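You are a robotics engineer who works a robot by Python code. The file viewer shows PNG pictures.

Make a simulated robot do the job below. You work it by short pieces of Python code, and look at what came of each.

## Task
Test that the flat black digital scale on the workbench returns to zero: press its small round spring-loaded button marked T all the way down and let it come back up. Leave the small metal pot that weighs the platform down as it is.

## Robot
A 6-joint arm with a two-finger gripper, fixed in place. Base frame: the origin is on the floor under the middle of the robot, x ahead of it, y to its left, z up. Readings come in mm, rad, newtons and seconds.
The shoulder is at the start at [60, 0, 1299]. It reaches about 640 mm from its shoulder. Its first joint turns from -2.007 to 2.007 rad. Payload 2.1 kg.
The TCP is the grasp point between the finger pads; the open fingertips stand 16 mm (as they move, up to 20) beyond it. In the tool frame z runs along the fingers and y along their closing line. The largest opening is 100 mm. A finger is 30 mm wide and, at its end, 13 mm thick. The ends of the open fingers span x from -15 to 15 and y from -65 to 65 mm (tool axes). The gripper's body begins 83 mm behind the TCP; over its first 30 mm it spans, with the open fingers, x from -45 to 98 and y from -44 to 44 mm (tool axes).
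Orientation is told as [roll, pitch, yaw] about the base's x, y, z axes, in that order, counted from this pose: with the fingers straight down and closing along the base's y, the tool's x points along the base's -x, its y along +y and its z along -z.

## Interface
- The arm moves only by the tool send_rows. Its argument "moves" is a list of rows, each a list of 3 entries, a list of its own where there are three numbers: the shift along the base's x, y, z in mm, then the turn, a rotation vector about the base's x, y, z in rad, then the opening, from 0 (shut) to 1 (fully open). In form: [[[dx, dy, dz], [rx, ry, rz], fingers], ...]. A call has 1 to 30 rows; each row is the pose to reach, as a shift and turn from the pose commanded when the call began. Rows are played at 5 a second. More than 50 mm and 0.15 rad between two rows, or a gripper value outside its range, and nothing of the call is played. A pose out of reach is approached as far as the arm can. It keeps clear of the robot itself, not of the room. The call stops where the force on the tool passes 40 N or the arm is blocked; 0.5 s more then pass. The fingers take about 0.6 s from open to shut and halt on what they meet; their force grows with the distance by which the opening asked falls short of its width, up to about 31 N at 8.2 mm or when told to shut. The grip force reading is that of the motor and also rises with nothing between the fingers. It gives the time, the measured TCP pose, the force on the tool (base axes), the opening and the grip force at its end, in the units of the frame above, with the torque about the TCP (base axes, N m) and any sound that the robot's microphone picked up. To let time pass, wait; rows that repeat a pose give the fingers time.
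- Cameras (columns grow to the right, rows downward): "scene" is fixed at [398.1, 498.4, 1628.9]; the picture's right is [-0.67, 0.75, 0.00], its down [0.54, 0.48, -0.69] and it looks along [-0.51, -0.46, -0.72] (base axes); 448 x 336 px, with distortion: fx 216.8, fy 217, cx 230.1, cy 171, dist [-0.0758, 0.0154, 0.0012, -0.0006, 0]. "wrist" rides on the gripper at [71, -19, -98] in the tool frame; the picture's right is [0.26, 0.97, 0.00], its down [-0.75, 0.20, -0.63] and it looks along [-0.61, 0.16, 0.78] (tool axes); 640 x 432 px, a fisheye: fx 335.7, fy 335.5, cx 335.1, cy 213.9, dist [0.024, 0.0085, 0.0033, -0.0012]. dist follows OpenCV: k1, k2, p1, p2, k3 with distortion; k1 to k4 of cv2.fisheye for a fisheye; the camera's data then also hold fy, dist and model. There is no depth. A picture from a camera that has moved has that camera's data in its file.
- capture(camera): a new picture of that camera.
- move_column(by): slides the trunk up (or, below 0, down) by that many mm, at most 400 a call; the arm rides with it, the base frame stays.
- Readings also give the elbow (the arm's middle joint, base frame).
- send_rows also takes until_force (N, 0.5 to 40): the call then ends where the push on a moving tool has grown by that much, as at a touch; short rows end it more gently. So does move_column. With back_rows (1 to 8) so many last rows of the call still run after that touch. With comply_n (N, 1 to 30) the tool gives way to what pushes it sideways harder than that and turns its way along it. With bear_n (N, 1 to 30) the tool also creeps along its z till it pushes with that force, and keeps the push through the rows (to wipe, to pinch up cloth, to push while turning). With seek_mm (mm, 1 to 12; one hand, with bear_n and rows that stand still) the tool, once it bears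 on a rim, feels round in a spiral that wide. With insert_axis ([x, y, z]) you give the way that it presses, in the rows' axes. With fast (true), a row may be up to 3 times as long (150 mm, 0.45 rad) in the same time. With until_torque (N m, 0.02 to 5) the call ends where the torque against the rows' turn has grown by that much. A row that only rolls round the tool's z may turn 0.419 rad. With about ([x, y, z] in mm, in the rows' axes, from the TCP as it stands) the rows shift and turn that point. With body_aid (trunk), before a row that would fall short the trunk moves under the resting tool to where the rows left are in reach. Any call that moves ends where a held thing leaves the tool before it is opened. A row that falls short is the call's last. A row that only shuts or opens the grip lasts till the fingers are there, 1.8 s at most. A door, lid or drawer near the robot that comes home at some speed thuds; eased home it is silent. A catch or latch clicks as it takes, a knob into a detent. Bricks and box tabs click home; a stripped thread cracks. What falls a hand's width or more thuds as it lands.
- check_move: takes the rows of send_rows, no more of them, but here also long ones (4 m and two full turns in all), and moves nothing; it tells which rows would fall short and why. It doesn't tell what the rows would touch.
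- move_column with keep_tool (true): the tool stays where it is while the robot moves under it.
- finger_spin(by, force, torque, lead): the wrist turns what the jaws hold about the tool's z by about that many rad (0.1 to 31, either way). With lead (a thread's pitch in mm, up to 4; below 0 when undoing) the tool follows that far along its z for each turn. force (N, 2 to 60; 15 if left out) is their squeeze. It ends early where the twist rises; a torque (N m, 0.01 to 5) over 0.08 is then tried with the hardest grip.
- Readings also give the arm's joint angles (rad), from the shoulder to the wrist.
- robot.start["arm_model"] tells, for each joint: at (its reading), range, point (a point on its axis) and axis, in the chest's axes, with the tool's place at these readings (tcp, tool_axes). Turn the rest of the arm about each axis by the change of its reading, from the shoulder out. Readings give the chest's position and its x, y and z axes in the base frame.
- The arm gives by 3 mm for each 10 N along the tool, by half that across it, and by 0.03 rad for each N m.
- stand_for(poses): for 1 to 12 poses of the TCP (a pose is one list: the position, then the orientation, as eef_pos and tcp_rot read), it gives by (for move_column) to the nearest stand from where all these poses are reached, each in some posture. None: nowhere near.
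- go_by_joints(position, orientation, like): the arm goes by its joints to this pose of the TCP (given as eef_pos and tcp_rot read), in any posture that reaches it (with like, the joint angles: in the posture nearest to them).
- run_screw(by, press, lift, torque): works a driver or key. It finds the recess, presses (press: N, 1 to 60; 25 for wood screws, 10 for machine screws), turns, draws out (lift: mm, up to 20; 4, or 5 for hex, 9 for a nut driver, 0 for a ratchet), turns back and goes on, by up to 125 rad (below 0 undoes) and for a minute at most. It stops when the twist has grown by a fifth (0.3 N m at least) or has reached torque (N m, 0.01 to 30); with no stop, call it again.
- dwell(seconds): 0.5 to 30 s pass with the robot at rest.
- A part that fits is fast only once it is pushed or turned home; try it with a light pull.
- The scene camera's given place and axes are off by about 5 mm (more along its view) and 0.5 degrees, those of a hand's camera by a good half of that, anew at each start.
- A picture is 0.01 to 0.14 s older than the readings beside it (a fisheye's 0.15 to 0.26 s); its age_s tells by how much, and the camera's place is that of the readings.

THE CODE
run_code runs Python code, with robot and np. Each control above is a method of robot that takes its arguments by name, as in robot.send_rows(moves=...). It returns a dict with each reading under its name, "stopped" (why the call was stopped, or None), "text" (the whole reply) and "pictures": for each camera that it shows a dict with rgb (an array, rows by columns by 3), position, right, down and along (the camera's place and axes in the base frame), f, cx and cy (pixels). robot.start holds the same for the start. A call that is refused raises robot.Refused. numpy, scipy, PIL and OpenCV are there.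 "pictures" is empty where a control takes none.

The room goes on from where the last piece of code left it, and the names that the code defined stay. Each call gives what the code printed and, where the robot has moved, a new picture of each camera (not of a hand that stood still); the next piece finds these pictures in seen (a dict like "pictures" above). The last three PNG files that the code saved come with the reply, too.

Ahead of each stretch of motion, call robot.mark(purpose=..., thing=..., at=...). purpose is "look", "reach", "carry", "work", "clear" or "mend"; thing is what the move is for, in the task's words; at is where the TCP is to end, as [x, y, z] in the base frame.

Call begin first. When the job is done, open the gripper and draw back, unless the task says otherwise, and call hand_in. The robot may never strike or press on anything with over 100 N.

Request:
begin()

```text
The code runs in /workdir/runs/start0.
time_s: 0.0
eef_pos: [95.4, 239.7, 1198.4]
tcp_rot: [0.002, 0.002, -0.001]
ft_force: [0.6, 0.3, 0.1]
moment: [-0.03, 0.02, 0.0]
finger_gap: 100.0
gripper_force: 0.1
joint angles: [-1.421, 0.14, 0.0, 2.044, 0.0, 0.956, 1.421]
elbow: [70.4, 61.7, 1512.2]
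trunk travel left (down, up): [-934.0, 56.0]
chest position: [-0.5, 0.3, 1297.9]
chest axes: [[1.0, 0.0002, 0.0], [-0.0002, 1.0, -0.0002], [0.0, 0.0002, 1.0]]
at 0 s; pictures: scene, wrist
```

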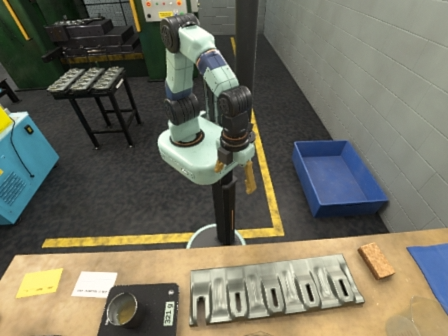

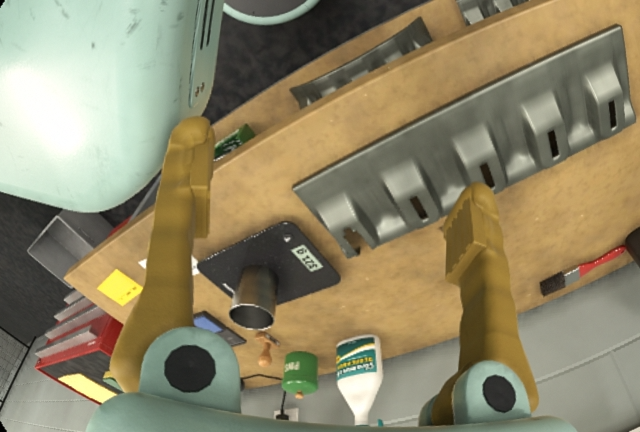

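```python
import cv2
from PIL import Image
print(robot.start.keys())
P=robot.start['pictures']
for k,p in P.items():
    print(k,{a:b for a,b in p.items() if a!='rgb'})
print(robot.start['arm_model'])
def crop(p,box,s,name):
    im=Image.fromarray(p['rgb']).crop(box)
    im=im.resize((im.width*s,im.height*s),Image.BICUBIC); im.save(name)
crop(P['scene'],(90,266,200,336),8,'a.png')
crop(P['wrist'],(190,205,350,340),6,'b.png')
```

```text
dict_keys(['stopped', 'text', 'time_s', 'eef_pos', 'tcp_rot', 'ft_force', 'moment', 'finger_gap', 'gripper_force', 'joint angles', 'elbow', 'trunk travel left (down, up)', 'chest position', 'chest axes', 'pictures', 'arm_model'])
scene {'position': array([ 398.1,  498.4, 1628.9]), 'right': array([-0.6654,  0.7465,  0.    ]), 'down': array([ 0.5412,  0.4823, -0.6888]), 'along': array([-0.5142, -0.4583, -0.7249]), 'f': 216.8, 'cx': 230.1, 'cy': 171.0, 'fy': 217.0, 'dist': array([-0.0758,  0.0154,  0.0012, -0.0006,  0.    ]), 'model': 'radial', 'age_s': 0.1}
wrist {'position': array([  24.9,  220.9, 1298.3]), 'right': array([-2.601e-01,  9.656e-01,  9.000e-04]), 'down': array([0.7499, 0.2015, 0.6301]), 'along': array([ 0.6082,  0.1646, -0.7765]), 'f': 335.7, 'cx': 335.1, 'cy': 213.9, 'fy': 335.5, 'dist': array([ 0.024 ,  0.0085,  0.0033, -0.0012]), 'model': 'fisheye', 'age_s': 0.244}
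{'at': [-1.42105, 0.1405, 0.0, 2.04396, 0.00017, 0.95696, 1.42052], 'range': [[-1.95477, 1.95477], [-0.31416, 2.70526], [0.0, 0.0], [0.03491, 2.56563], [-2.86234, 2.86234], [-2.00713, 2.00713], [-3.00197, 3.00197]], 'point': [[60.0, -0.3, -100.0], [60.1, -0.3, 0.0], [61.4, 8.8, 64.9], [69.1, 59.3, 212.1], [79.5, 128.5, 199.5], [96.2, 239.3, 120.6], [96.2, 239.4, 50.6]], 'axis': [[0.0, 0.0002, -1.0], [-0.9888, 0.1491, 0.0001], [0.0, 0.0, 0.0], [-0.9888, 0.1491, 0.0001], [0.1219, 0.8085, -0.5757], [-0.9888, 0.1492, 0.0002], [-0.0001, 0.0003, -1.0]], 'slides': [False, False, False, False, False, False, False], 'tcp': [96.2, 239.4, -99.4], 'tool_axes': [[-1.0, -0.0005, 0.0001], [-0.0005, 1.0, 0.0003], [-0.0001, 0.0003, -1.0]]}
at 0 s; pictures: a.png, b.png
```

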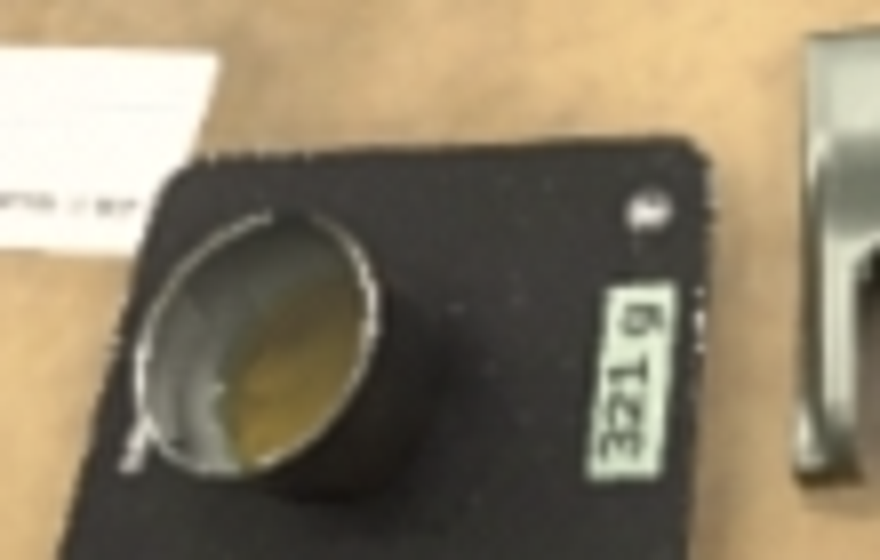

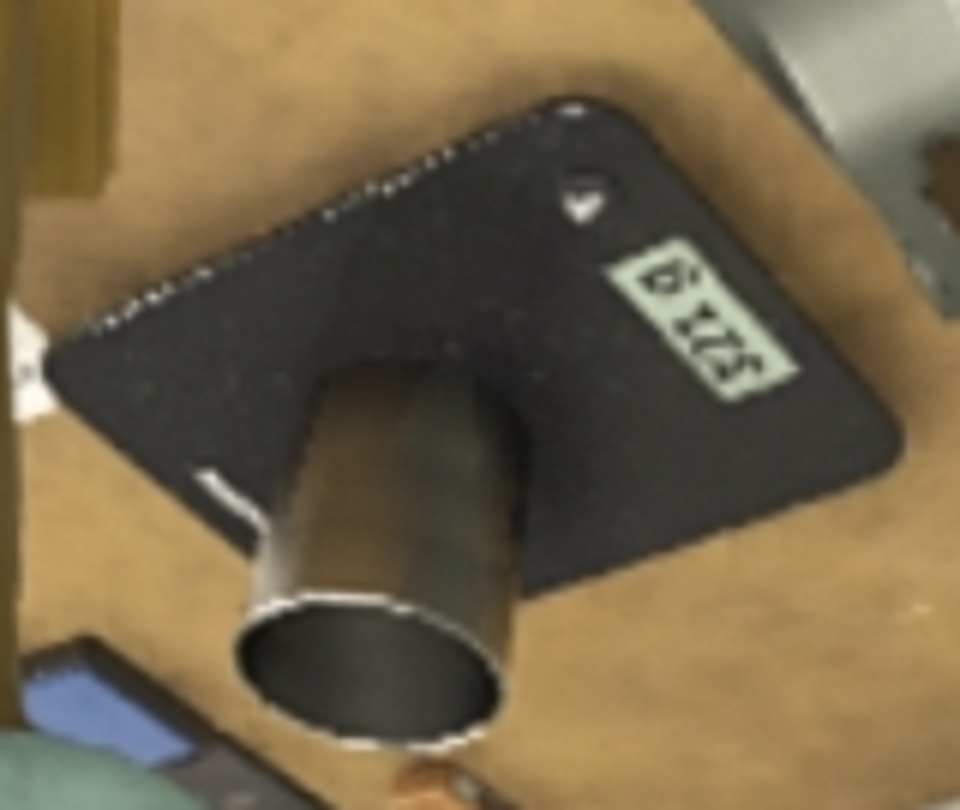

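```python
def ray(p,uv):
    K=np.array([[p['f'],0,p['cx']],[0,p['fy'],p['cy']],[0,0,1.]])
    pt=np.array([[uv]],float)
    if p['model']=='fisheye': n=cv2.fisheye.undistortPoints(pt,K,np.array(p['dist']).reshape(4,1))[0,0]
    else: n=cv2.undistortPoints(pt,K,np.array(p['dist']))[0,0]
    d=n[0]*p['right']+n[1]*p['down']+p['along']
    return np.array(p['position'],float),d/np.linalg.norm(d)
def tri(rs):
    A=np.zeros((3,3));b=np.zeros(3)
    for o,d in rs:
        M=np.eye(3)-np.outer(d,d);A+=M;b+=M@o
    X=np.linalg.solve(A,b)
    return X,[float(np.linalg.norm(np.cross(X-o,d))) for o,d in rs]
def proj(p,X):
    K=np.array([[p['f'],0,p['cx']],[0,p['fy'],p['cy']],[0,0,1.]])
    R=np.array([p['right'],p['down'],p['along']])
    Xc=(np.atleast_2d(X)-p['position'])@R.T
    if p['model']=='fisheye': uv,_=cv2.fisheye.projectPoints(Xc.reshape(-1,1,3),np.zeros(3),np.zeros(3),K,np.array(p['dist']).reshape(4,1))
    else: uv,_=cv2.projectPoints(Xc.reshape(-1,1,3),np.zeros(3),np.zeros(3),K,np.array(p['dist']))
    return uv.reshape(-1,2)
def onz(p,uv,z):
    o,d=ray(p,uv); return o+d*(z-o[2])/d[2]
S=lambda x,y:(90+x/8-.5,266+y/8-.5)
W=lambda x,y:(190+x/6-.5,205+y/6-.5)
pairs={'btn':(S(648,212),W(583,203)),'d1':(S(608,287),W(604,270)),'d2':(S(678,284),W(678,236)),'d3':(S(661,476),W(799,372)),'d4':(S(587,478),W(727,405)),'corner':(S(700,145),W(578,98)),'corner2':(S(178,165),W(48,365)),'potrim':(S(258,343),W(370,672))}
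for k,(a,b) in pairs.items():
    print(k,*[np.round(v,1) for v in tri([ray(P['scene'],a),ray(P['wrist'],b)])])
```

```text
btn [388.8 244.5 916.5] [3.8 3.8]
d1 [415.  253.8 913.9] [3.2 3.2]
d2 [397.  271.4 913.4] [3.8 3.8]
d3 [440.3 315.1 914. ] [3.9 3.9]
d4 [457.9 297.6 916. ] [3.3 3.3]
corner [359.7 237.6 909.5] [4. 4.]
corner2 [503.8  96.4 913.9] [2.8 2.8]
potrim [501.5 211.5 997.9] [3.7 3.7]
at 0 s; pictures: none, as the robot has not moved
```

```python
crop(P['scene'],(205,125,275,205),10,'a.png')
crop(P['wrist'],(420,165,540,320),6,'b.png')
crop(P['wrist'],(130,100,250,255),6,'c.png')
def path(d,n,g0,g1,rot=(0,0,0)):
    rows=[]
    for i in range(1,n+1):
        t=i/n; s=t*t*(3-2*t)
        rows.append([list(map(float,np.array(d)*s)),list(map(float,np.array(rot)*s)),float(g0+(g1-g0)*min(1,t*1.3))])
    return rows
cur=np.array(robot.start['eef_pos'])
tgt=np.array([389,244.5,990.])
rows=path(tgt-cur,14,1,0)
print(robot.check_move(moves=rows)['text'])
print(robot.stand_for(poses=[[389,244.5,990,0,0,0],[389,244.5,925,0,0,0]])['text'])
```

```text
every row is in reach
by: None
at 0 s; pictures: scene, wrist, a.png, b.png, c.png
```

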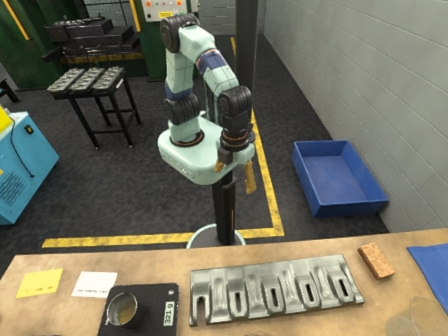

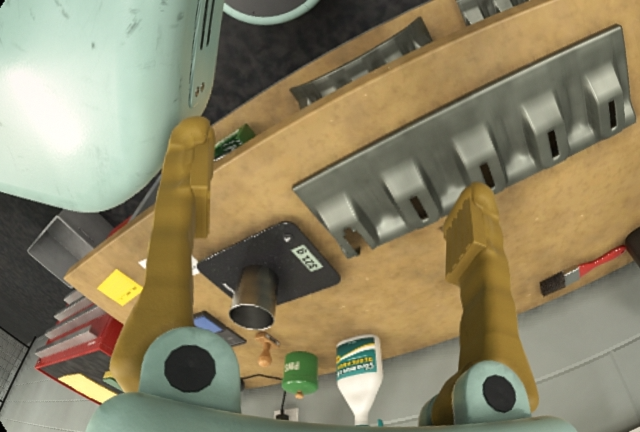

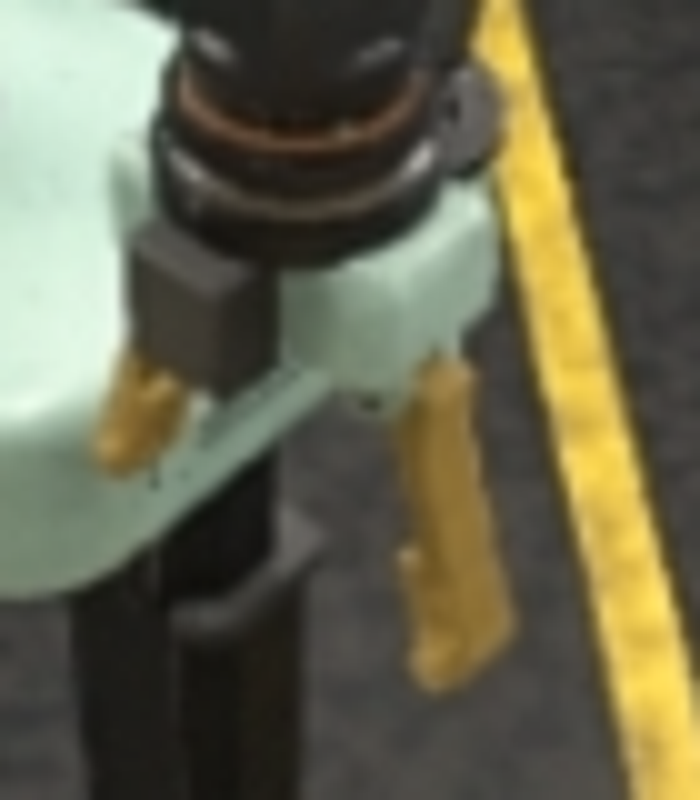

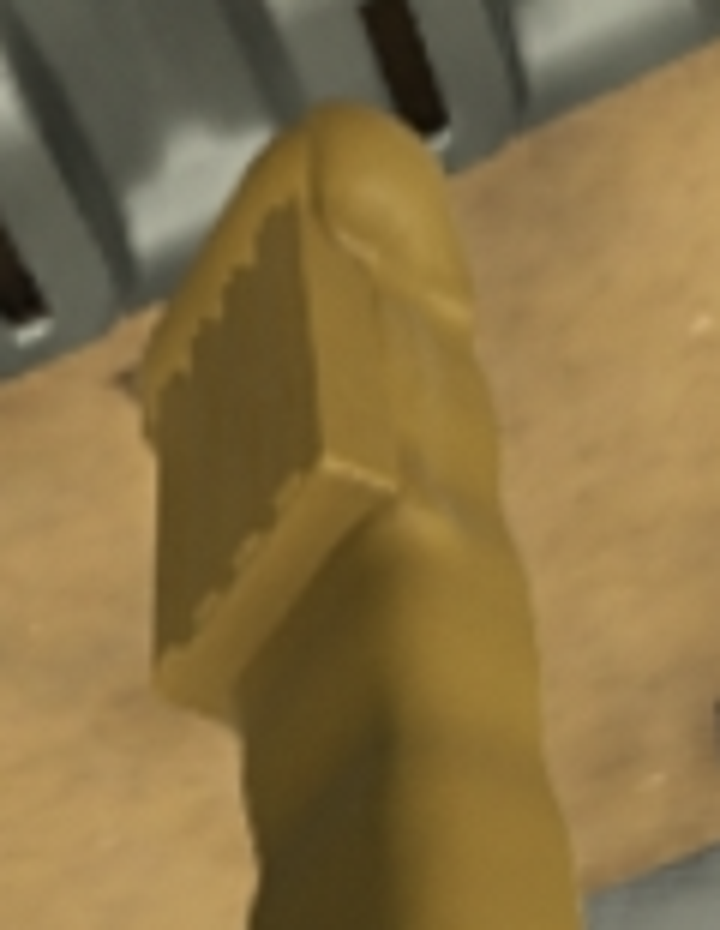

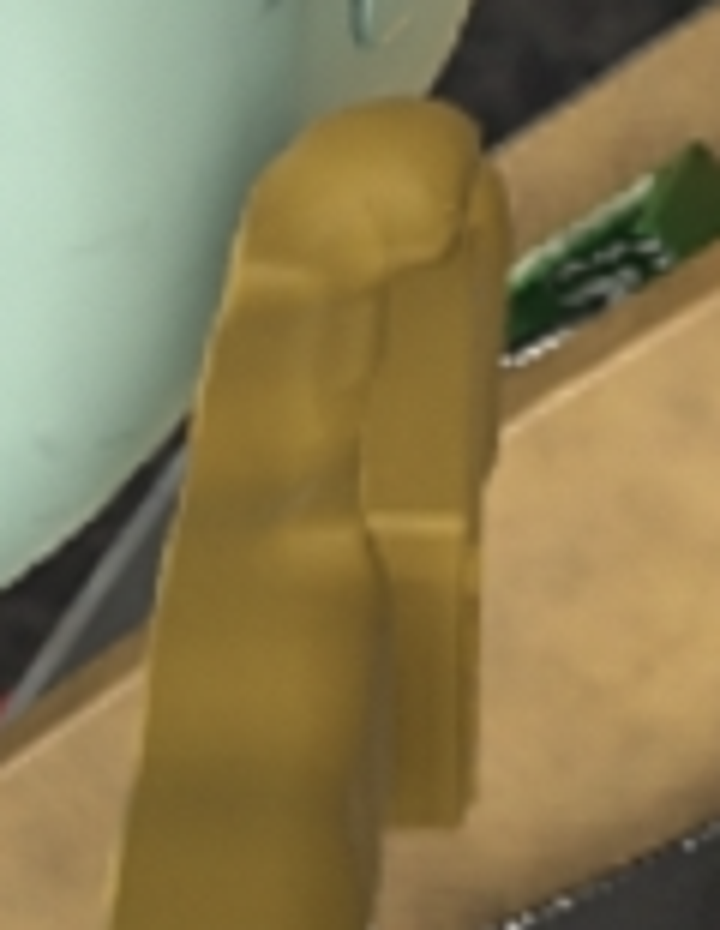

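```python
for z in (990,960,940,925,915):
    r=robot.check_move(moves=path(np.array([389,244.5,z])-cur,14,1,0))
    print(z,r['text'], robot.stand_for(poses=[[389,244.5,z,0,0,0]])['text'])
```

```text
990 every row is in reach by: None
960 every row is in reach by: None
940 would fall short: row 13, 14 (row 13: the arm is stretched; short by 3.0 mm and 0.0 rad; the last pose is in reach with the trunk moved by -50.0 mm; with body_aid the robot looks for a place from which the rows are in reach) by: None
925 would fall short: row 13, 14 (row 13: the arm is stretched; short by 10.0 mm and 0.0 rad; the last pose is in reach with the trunk moved by -50.0 mm; with body_aid the robot looks for a place from which the rows are in reach) by: None
915 would fall short: row 13, 14 (row 13: the arm is stretched; short by 15.0 mm and 0.0 rad; the last pose is in reach with the trunk moved by -50.0 mm; with body_aid the robot looks for a place from which the rows are in reach) by: None
at 0 s; pictures: scene, wrist
```

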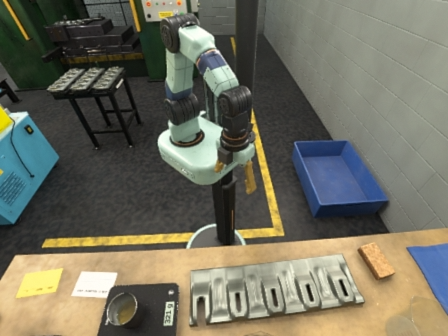

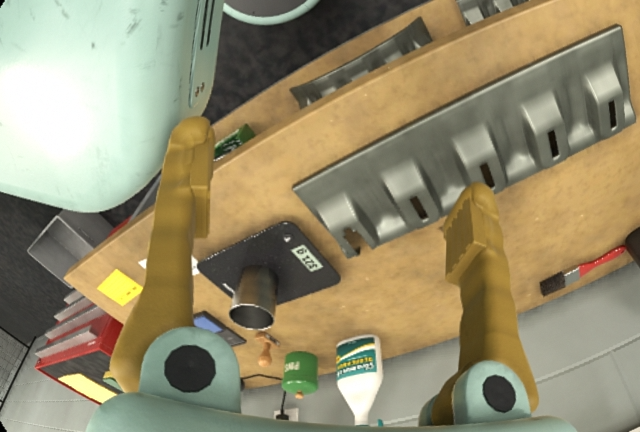

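```python
for k,(a,b) in {'tray corner':((190.5,270),(293,187)),'tray far':((343,254),(619,26)),'bench corner':((16,256),(65,277)),'yellow':((40,283),(119,287))}.items():
    print(k,*[np.round(v,1) for v in tri([ray(P['scene'],a),ray(P['wrist'],b)])])
for uv in [(16,256),(120,252),(230,246),(340,238),(447,229)]:
    print(np.round(onz(P['scene'],uv,890)))
for uv in [(158,143),(165,160),(200,178),(215,175)]:
    print('body',np.round(onz(P['scene'],uv,1170)))
print(robot.stand_for(poses=[[389,244.5,925,0.002,0.002,-0.001]]).get('by'))
```

```text
tray corner [301.7 235.9 901.5] [2.6 2.6]
tray far [-81.4 594.4 898.7] [2.9 2.9]
bench corner [ 704.6 -274.1  890.1] [6.1 6.1]
yellow [ 671.4 -105.3  893.1] [7. 7.]
[ 704. -265.  890.]
[428.   3. 890.]
[149. 276. 890.]
[-142.  563.  890.]
[-465.  887.  890.]
body [ 137.  -59. 1170.]
body [ 171.   27. 1170.]
body [ 150.  163. 1170.]
body [ 113.  186. 1170.]
None
at 0 s; pictures: scene, wrist
```

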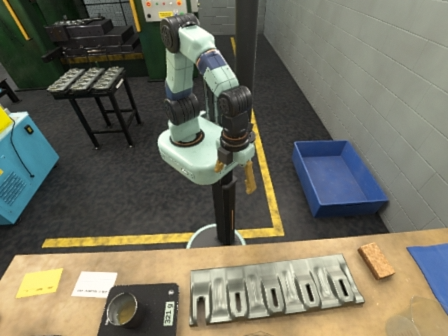

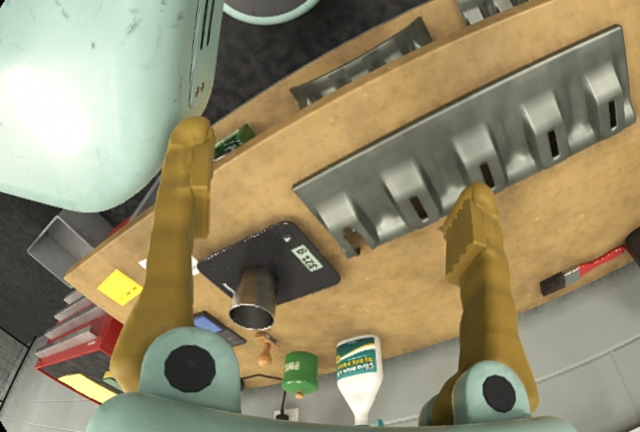

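```python
tgt=np.array([389,244.5,990.])
robot.mark(purpose="reach",thing="the scale's button marked T",at=list(map(float,tgt)))
r=robot.move_column(by=-100)
print(r['text'])
cur=np.array(r['eef_pos'])
print(robot.check_move(moves=path(np.array([389,244.5,915])-cur,12,1,0))['text'])
if r['stopped'] is None:
    r=robot.send_rows(moves=path(tgt-cur,12,1,0))
    print(r['text'])
```

```text
time_s: 1.8
eef_pos: [96.8, 239.7, 1101.3]
tcp_rot: [0.002, 0.002, -0.001]
ft_force: [-0.5, 0.4, 0.0]
moment: [0.0, -0.02, 0.03]
finger_gap: 100.0
gripper_force: 0.1
joint angles: [-1.421, 0.138, 0.0, 2.042, 0.0, 0.96, 1.419]
elbow: [68.4, 59.7, 1412.4]
trunk travel left (down, up): [-834.0, 156.0]
chest position: [-0.4, 0.5, 1199.7]
chest axes: [[1.0, 0.0, 0.0001], [0.0, 1.0, -0.0001], [-0.0001, 0.0001, 1.0]]
every row is in reach
time_s: 4.5
eef_pos: [386.0, 245.4, 988.0]
tcp_rot: [0.004, 0.002, -0.001]
ft_force: [0.8, -1.2, 0.3]
moment: [-0.02, 0.01, 0.02]
finger_gap: 0.0
gripper_force: 29.0
joint angles: [-0.644, 1.141, 0.0, 0.852, 0.002, 1.147, 0.644]
elbow: [230.5, 127.4, 1263.0]
joints allow a turn about the tool's z of: [2.269, -3.665]
trunk travel left (down, up): [-834.0, 156.0]
chest position: [-0.2, 0.6, 1199.7]
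chest axes: [[1.0, 0.0, -0.0001], [0.0, 1.0, -0.0002], [0.0001, 0.0002, 1.0]]
at 5 s; pictures: scene, wrist
```

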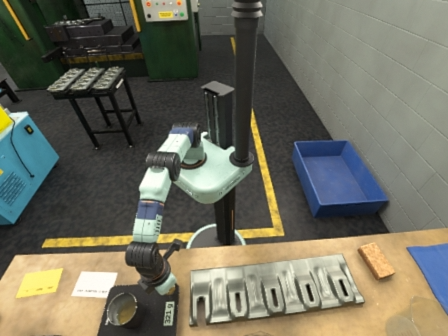

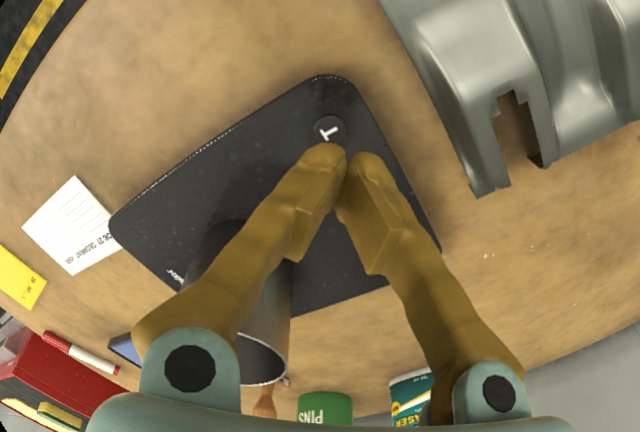

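```python
P2=dict(seen)
w=P2['wrist']
print({a:b for a,b in w.items() if a!='rgb'})
crop(w,(295,100,395,190),10,'a.png')
im=np.array(Image.fromarray(w['rgb']).crop((305,105,355,155)).resize((900,900),Image.BICUBIC)).astype(float)
Image.fromarray(np.clip((im-20)*3.5,0,255).astype(np.uint8)).save('b.png')
im=np.array(Image.fromarray(P['wrist']['rgb']).crop((272,222,302,252)).resize((900,900),Image.BICUBIC)).astype(float)
Image.fromarray(np.clip((im-20)*2.5,0,255).astype(np.uint8)).save('c.png')
print(tri([ray(P['wrist'],W(583,203)),ray(w,(329,131))]))
print(tri([ray(P['scene'],S(648,212)),ray(w,(329,131))]))
```

```text
{'position': array([ 314.5,  226.1, 1085.8]), 'right': array([-0.2563,  0.9666,  0.0014]), 'down': array([0.7515, 0.1983, 0.6292]), 'along': array([ 0.6079,  0.1622, -0.7773]), 'f': 335.7, 'cx': 335.1, 'cy': 213.9, 'fy': 335.5, 'dist': array([ 0.024 ,  0.0085,  0.0033, -0.0012]), 'model': 'fisheye', 'age_s': 0.23}
(array([390.3581903 , 242.11059687, 917.79932429]), [0.927066006297335, 0.9270660062972551])
(array([389.4729305 , 245.36633684, 914.86856376]), [3.0123426011383265, 3.0123426011383727])
at 5 s; pictures: a.png, b.png, c.png
```

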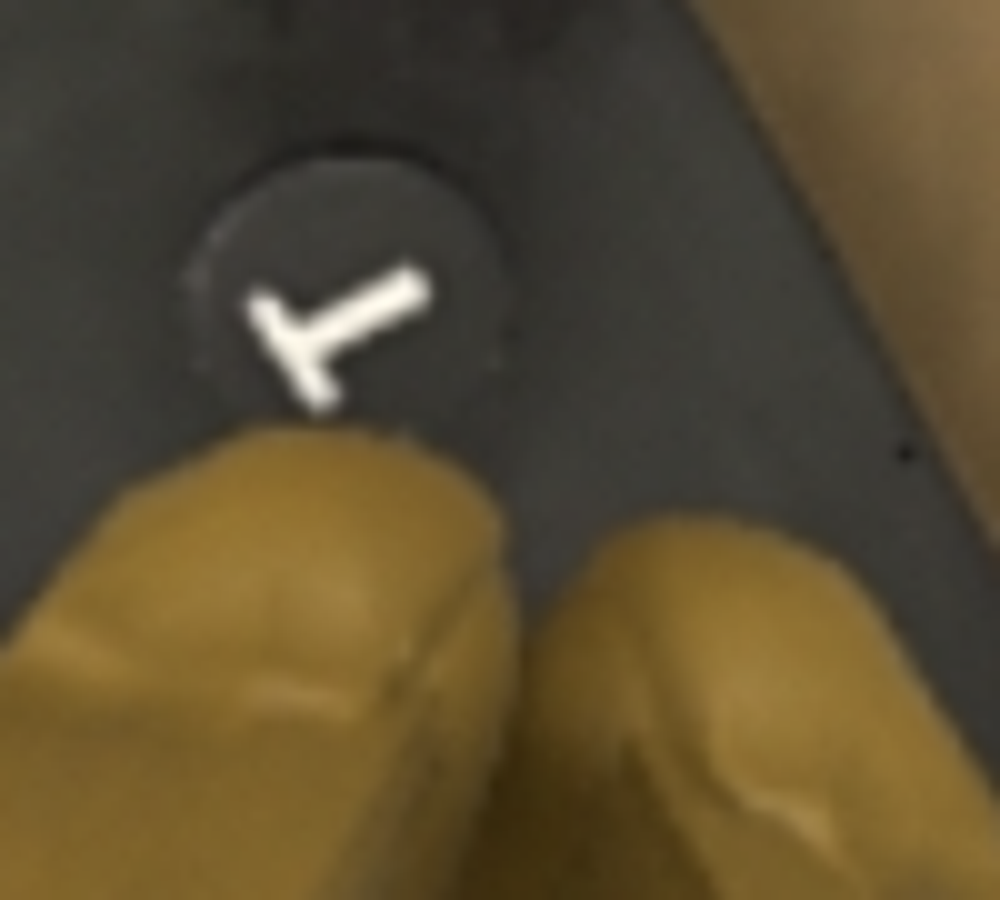

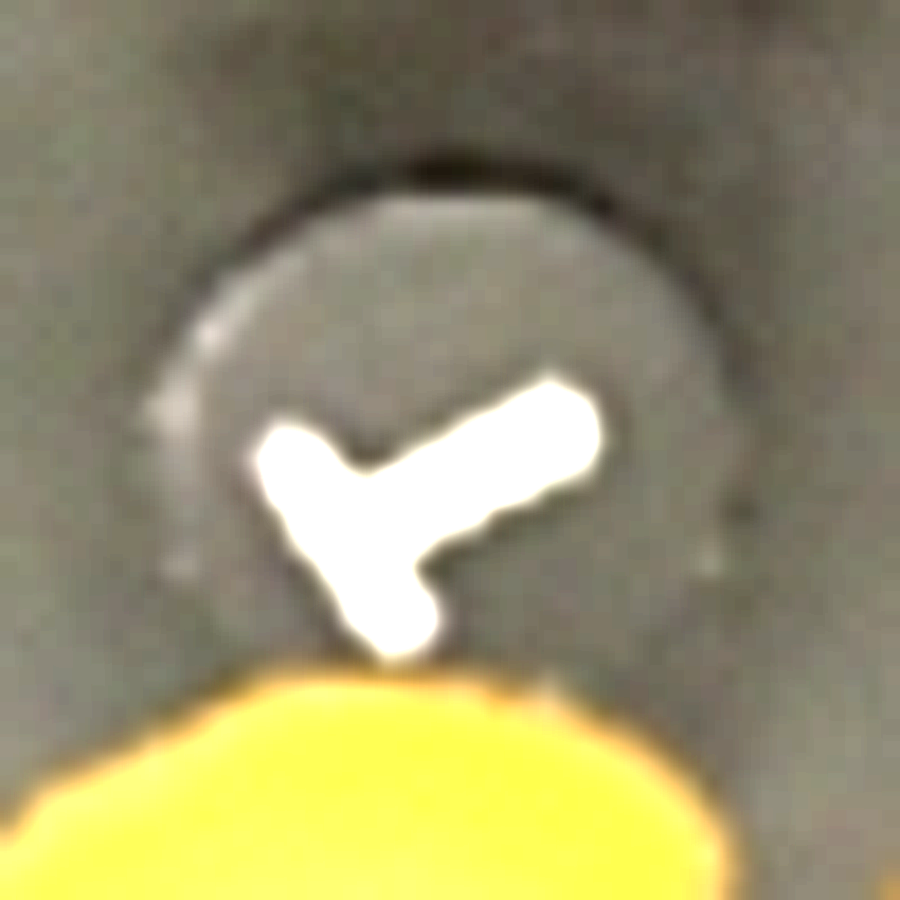

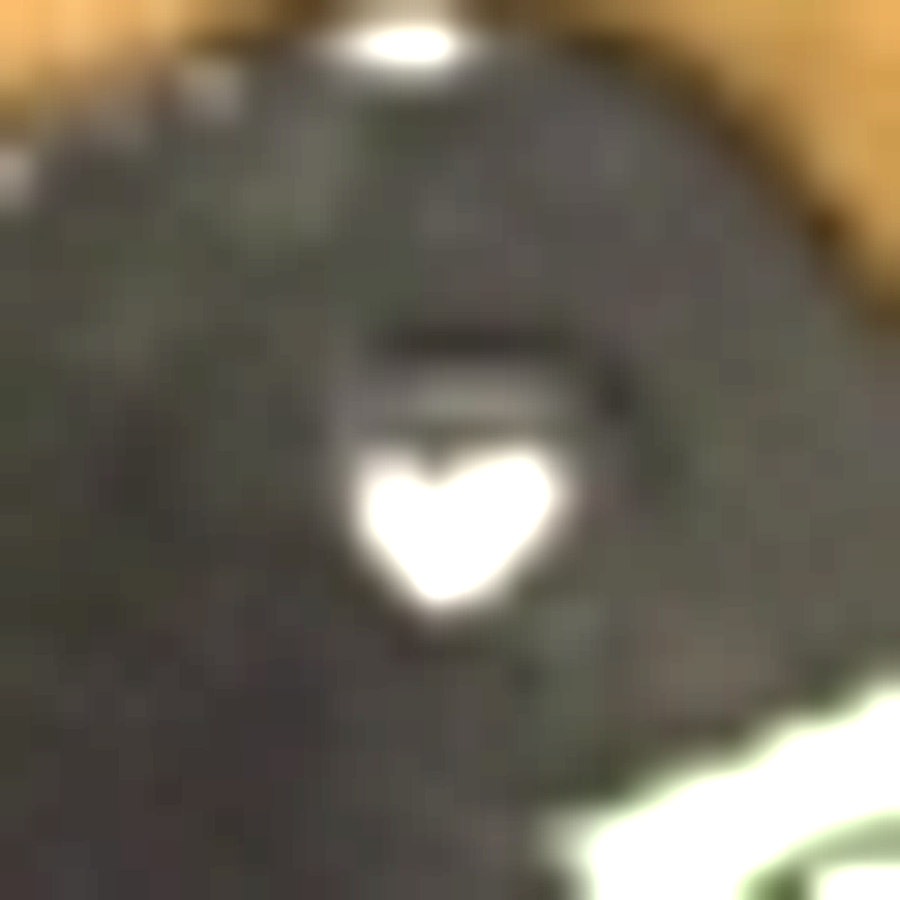

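```python
cur=np.array(r['eef_pos'])
for d in [(-15,0,-16),(-15,0,-10),(0,0,-10),(15,0,-10),(0,0,0),(-15,-7,-16),(-15,7,-16)]:
    print(d,proj(w,cur+np.array(d)))
for z in (913,915,917,919):
    print(z,onz(w,(329.4,131.3),z),np.linalg.norm(onz(w,(313.3,131),z)-onz(w,(345.5,131),z)))
im=cv2.resize(w['rgb'][100:290,270:430],None,fx=5,fy=5,interpolation=cv2.INTER_CUBIC).copy()
for zz,c in ((-16,(255,0,0)),(-10,(0,255,0))):
  for x in np.linspace(-15,15,7):
    for y in (-13,0,13):
        u=proj(w,cur+np.array([x,y,zz]))[0]
        cv2.circle(im,(int((u[0]-270+.5)*5),int((u[1]-100+.5)*5)),3,c,-1)
Image.fromarray(im).save('a.png')
```

```text
(-15, 0, -16) [[345.66917596 147.29906997]]
(-15, 0, -10) [[346.12755963 154.89650401]]
(0, 0, -10) [[335.56000127 187.52926005]]
(15, 0, -10) [[326.28162654 216.31439987]]
(0, 0, 0) [[335.62825682 203.02353377]]
(-15, -7, -16) [[327.80281769 143.1103357 ]]
(-15, 7, -16) [[363.21628223 151.53621127]]
913 [392.79842424 243.78481593 913.        ] 18.068192036395548
915 [391.89219248 243.58013056 915.        ] 17.85906944338174
917 [390.98596072 243.37544519 917.        ] 17.649946850367904
919 [390.07972896 243.17075982 919.        ] 17.440824257354056
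at 5 s; pictures: a.png
```

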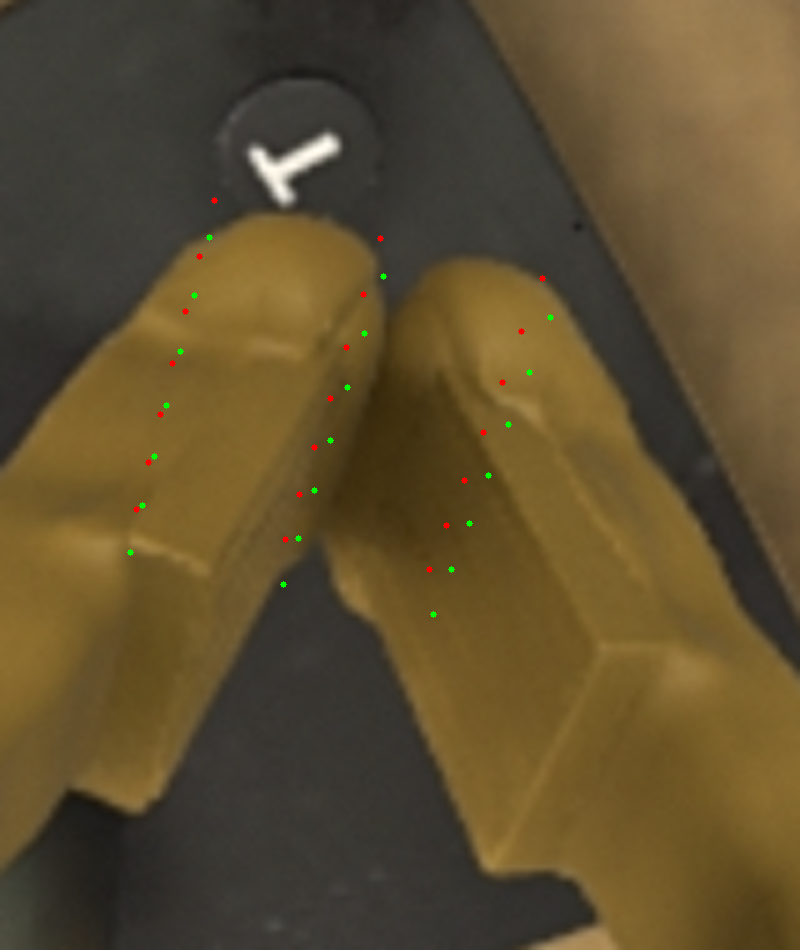

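```python
tgt=np.array([390.5,242.2,944.])
robot.mark(purpose="reach",thing="the scale's button marked T",at=list(map(float,tgt)))
r=robot.send_rows(moves=path(tgt-cur,5,0,0))
print(r['text'])
w3=robot.capture(camera='wrist')['pictures']['wrist']
crop(w3,(270,100,430,260),6,'a.png')
print(proj(w3,np.array([391,243.4,917.])))
```

```text
time_s: 6.0
eef_pos: [390.7, 241.0, 946.0]
tcp_rot: [0.004, 0.0, -0.001]
ft_force: [-0.7, -0.1, -0.2]
moment: [-0.01, 0.03, 0.02]
finger_gap: 0.0
gripper_force: 29.2
joint angles: [-0.627, 1.276, 0.0, 0.785, 0.002, 1.077, 0.628]
elbow: [236.5, 127.6, 1233.4]
joints allow a turn about the tool's z of: [2.269, -3.491]
trunk travel left (down, up): [-834.0, 156.0]
chest position: [-0.2, 0.6, 1199.7]
chest axes: [[1.0, 0.0, -0.0001], [0.0, 1.0, -0.0003], [0.0001, 0.0003, 1.0]]
[[340.49436423 160.3296285 ]]
at 6 s; pictures: scene, wrist, a.png
```

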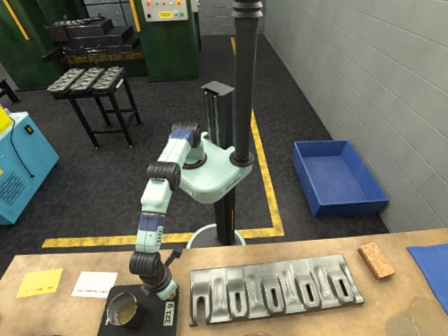

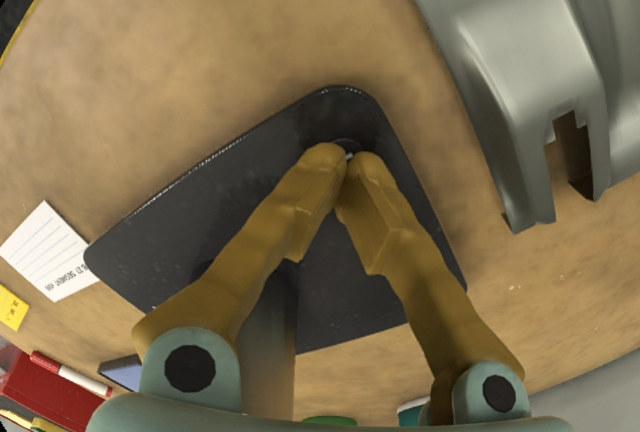

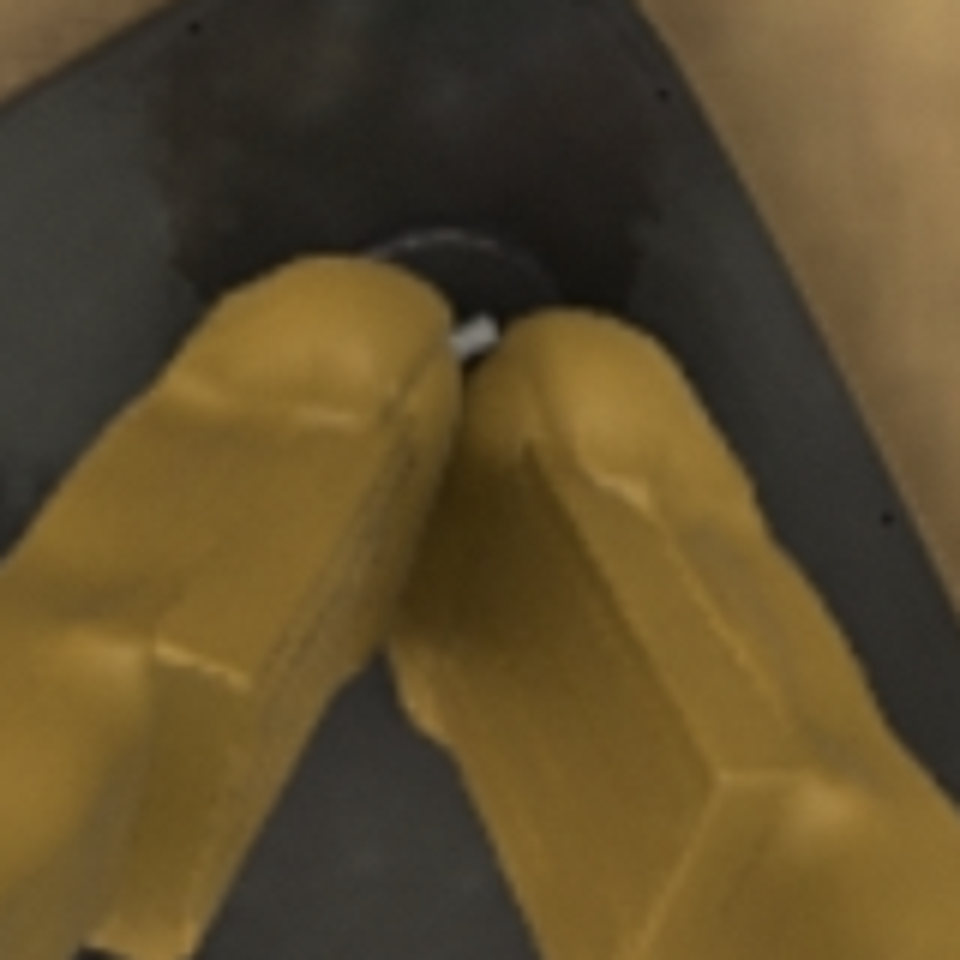

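```python
robot.mark(purpose="work",thing="the scale's button marked T",at=[390.7,241.7,929.])
dz=[3,6]+[6+1.0*i for i in range(1,20)]
rows=[[[0,0.7*min(1,d/6),-d],[0,0,0],0] for d in dz]
r=robot.send_rows(moves=rows,until_force=8)
print(r['text'])
pp=r['pictures']
if 'scene' in pp: crop(pp['scene'],(90,266,200,336),8,'b.png')
if 'wrist' in pp: crop(pp['wrist'],(270,100,430,260),6,'a.png')
```

```text
time_s: 8.8
eef_pos: [393.6, 242.8, 934.6]
tcp_rot: [0.002, -0.004, 0.0]
ft_force: [0.7, 0.6, 2.2]
moment: [-0.01, -0.04, -0.01]
finger_gap: 0.0
gripper_force: 26.0
joint angles: [-0.628, 1.333, 0.0, 0.719, 0.0, 1.086, 0.63]
elbow: [236.0, 128.8, 1222.8]
joints allow a turn about the tool's z of: [2.269, -3.491]
trunk travel left (down, up): [-834.0, 156.0]
chest position: [-0.7, 0.2, 1199.6]
chest axes: [[1.0, 0.0, 0.0004], [0.0, 1.0, 0.0002], [-0.0004, -0.0002, 1.0]]
heard: click
stopped in row 11: the force on the tool changed by as much as was asked; the commanded pose now lies on the row's line, as far along as the tool got
at 9 s; pictures: scene, wrist
```

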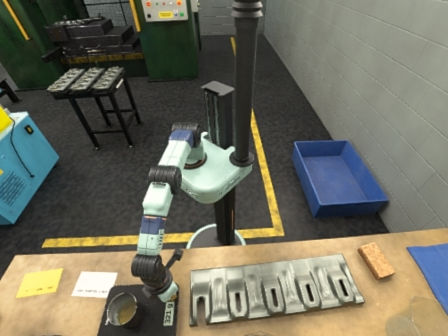

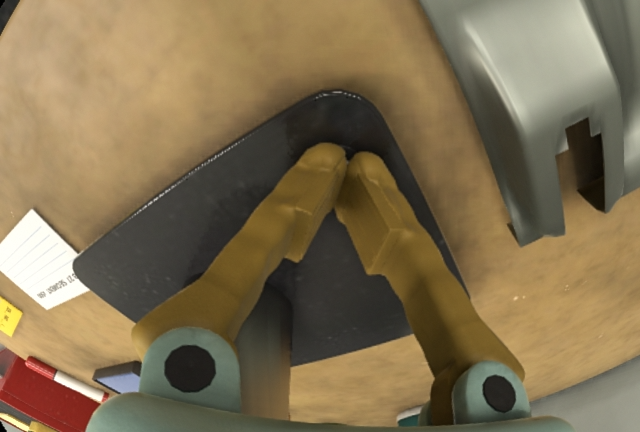

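```python
crop(seen['scene'],(90,266,200,336),8,'b.png')
crop(seen['wrist'],(270,100,430,260),6,'a.png')
```

```text
at 9 s; pictures: b.png, a.png
```

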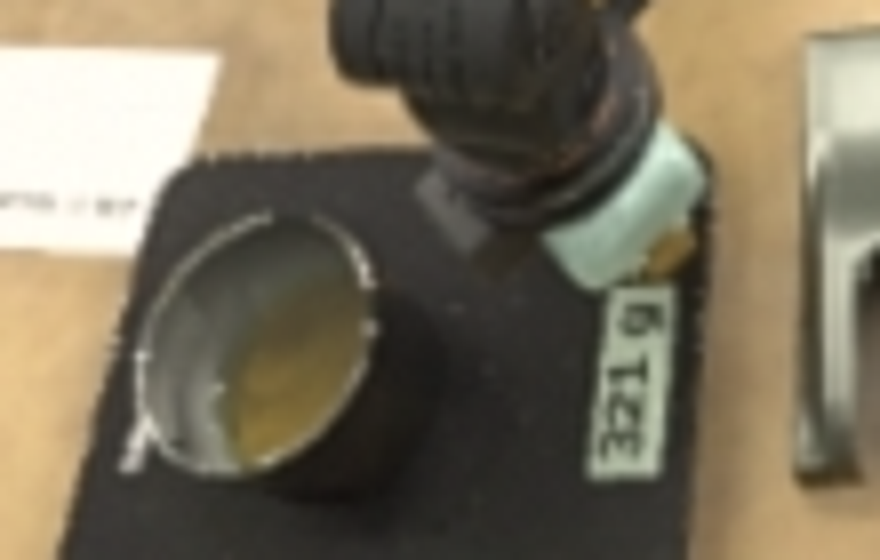

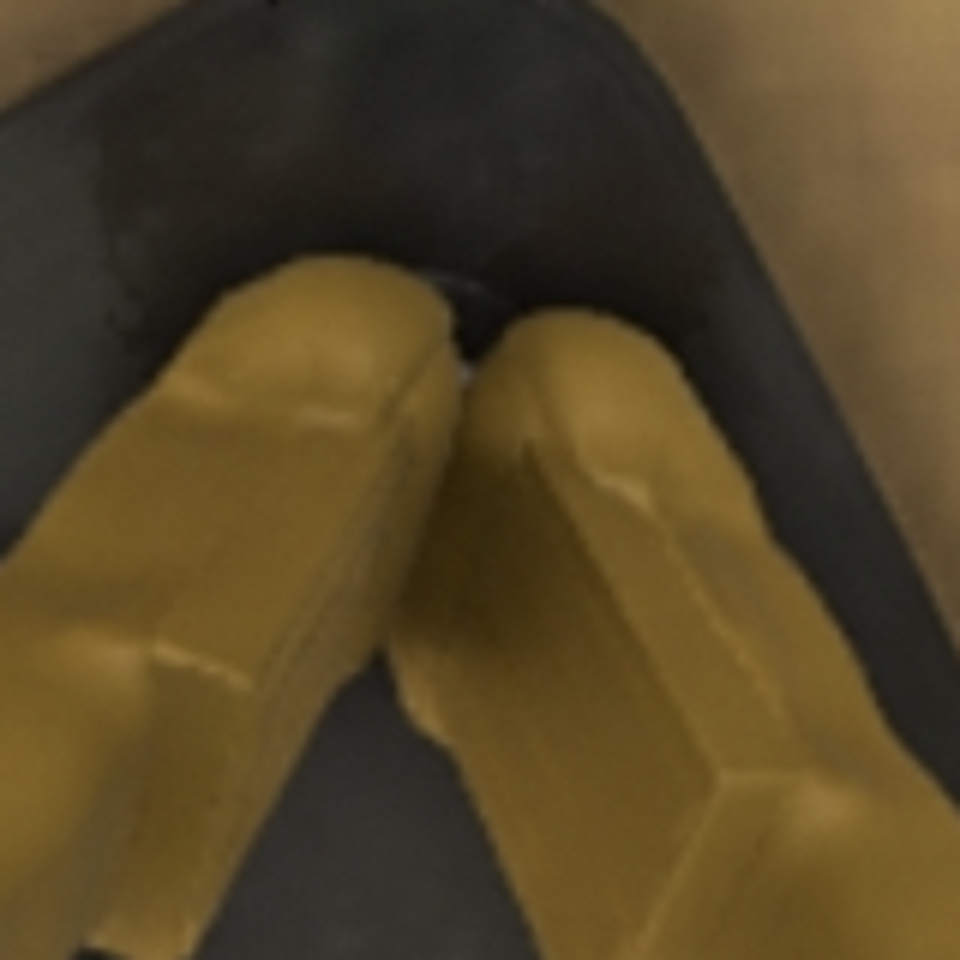

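```python
cur=np.array(r['eef_pos'])
robot.mark(purpose="clear",thing="the scale's button marked T",at=list(map(float,cur+[0,0,60])))
r=robot.send_rows(moves=path([0,0,60],6,0,0))
print(r['text'])
s=robot.capture(camera='scene')['pictures']['scene']
w4=robot.capture(camera='wrist')['pictures']['wrist']
crop(s,(90,266,200,336),8,'b.png')
crop(w4,(295,90,395,180),9,'a.png')
```

```text
time_s: 10.5
eef_pos: [392.2, 242.6, 992.8]
tcp_rot: [0.002, -0.004, 0.0]
ft_force: [-0.3, -0.2, 0.4]
moment: [-0.03, 0.01, -0.03]
finger_gap: 0.0
gripper_force: 29.0
joint angles: [-0.628, 1.159, 0.0, 0.792, 0.002, 1.187, 0.628]
elbow: [230.5, 122.2, 1259.3]
joints allow a turn about the tool's z of: [2.269, -3.491]
trunk travel left (down, up): [-834.0, 156.0]
chest position: [-0.3, 0.6, 1199.7]
chest axes: [[1.0, 0.0, 0.0], [0.0, 1.0, -0.0003], [0.0, 0.0003, 1.0]]
at 10 s; pictures: scene, wrist, b.png, a.png
```

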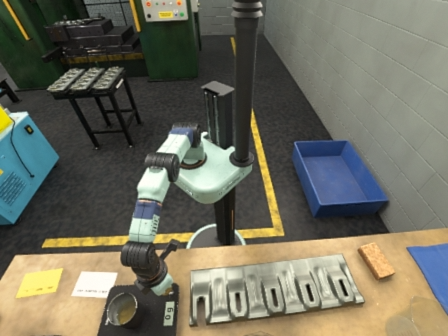

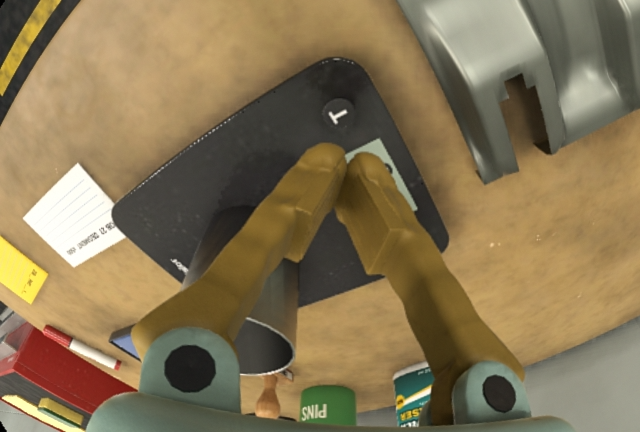

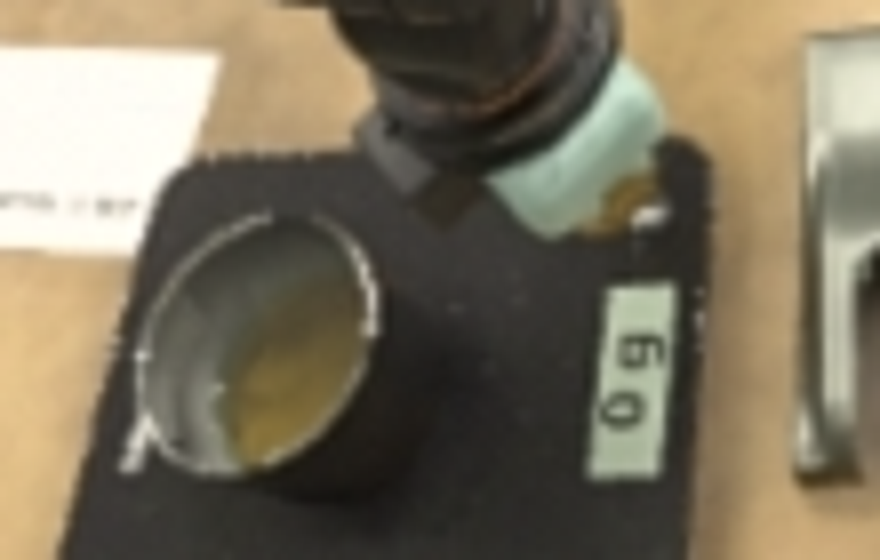

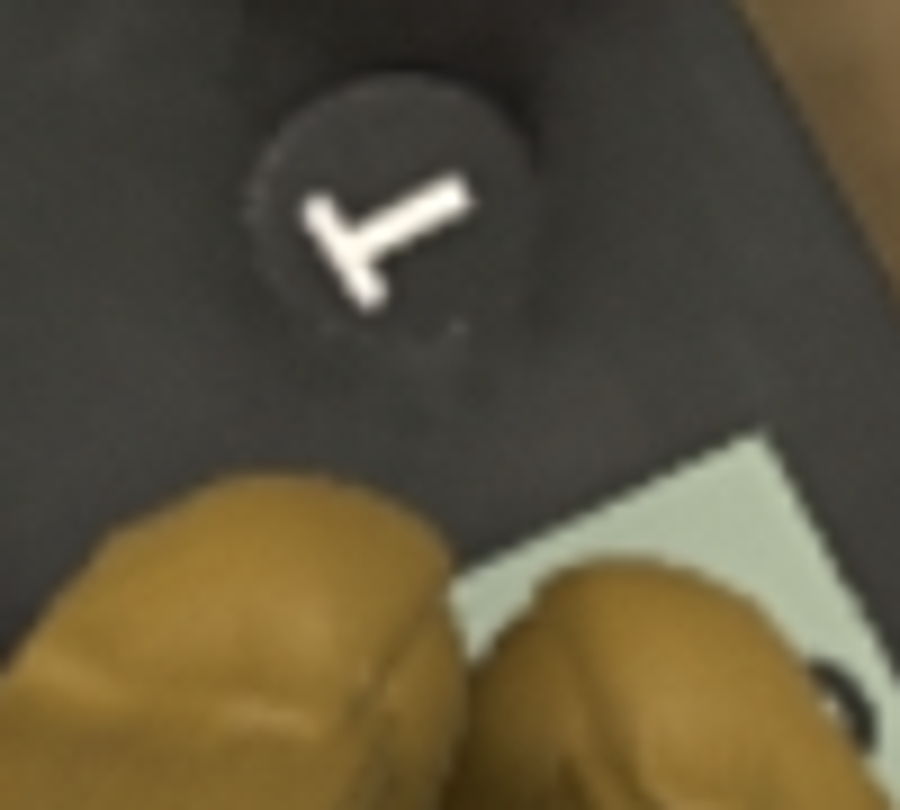

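```python
cur=np.array(r['eef_pos']); d=np.array([-60,0,90.])
robot.mark(purpose="clear",thing="the scale's button marked T",at=list(map(float,cur+d)))
r=robot.send_rows(moves=path(d,6,0,1))
print(r['text'])
s=robot.capture(camera='scene')['pictures']['scene']
w5=robot.capture(camera='wrist')['pictures']['wrist']
crop(s,(90,266,200,336),8,'b.png')
crop(w5,(150,80,450,380),3,'a.png')
```

```text
time_s: 12.0
eef_pos: [333.8, 242.0, 1085.5]
tcp_rot: [0.004, 0.003, 0.001]
ft_force: [-0.5, -0.6, 0.4]
moment: [0.03, 0.02, 0.0]
finger_gap: 99.5
gripper_force: 0.0
joint angles: [-0.721, 0.709, 0.0, 1.21, 0.003, 1.222, 0.721]
elbow: [185.4, 110.6, 1345.1]
joints allow a turn about the tool's z of: [2.269, -3.665]
trunk travel left (down, up): [-834.0, 156.0]
chest position: [-0.4, 0.7, 1199.7]
chest axes: [[1.0, 0.0, 0.0001], [0.0, 1.0, -0.0003], [-0.0001, 0.0003, 1.0]]
at 12 s; pictures: scene, wrist, b.png, a.png
```

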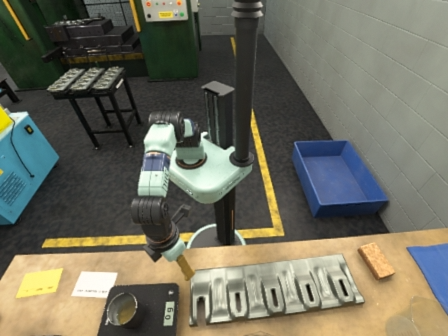

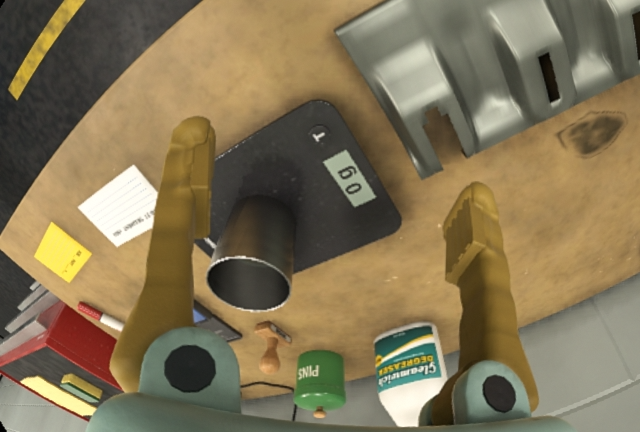

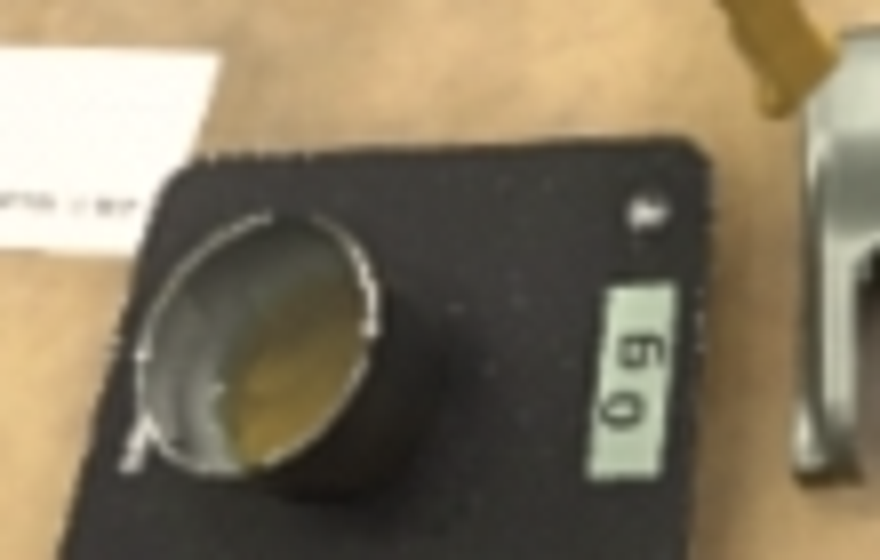

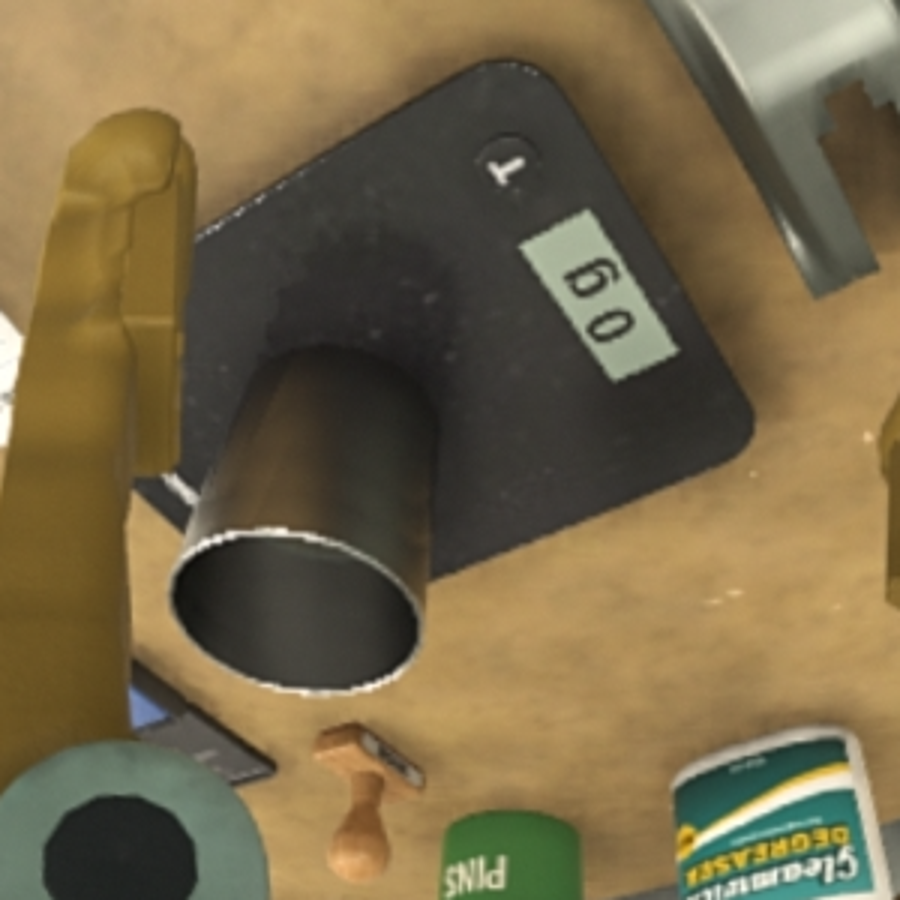

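Request:
hand_in()

```text
Handed in.
```

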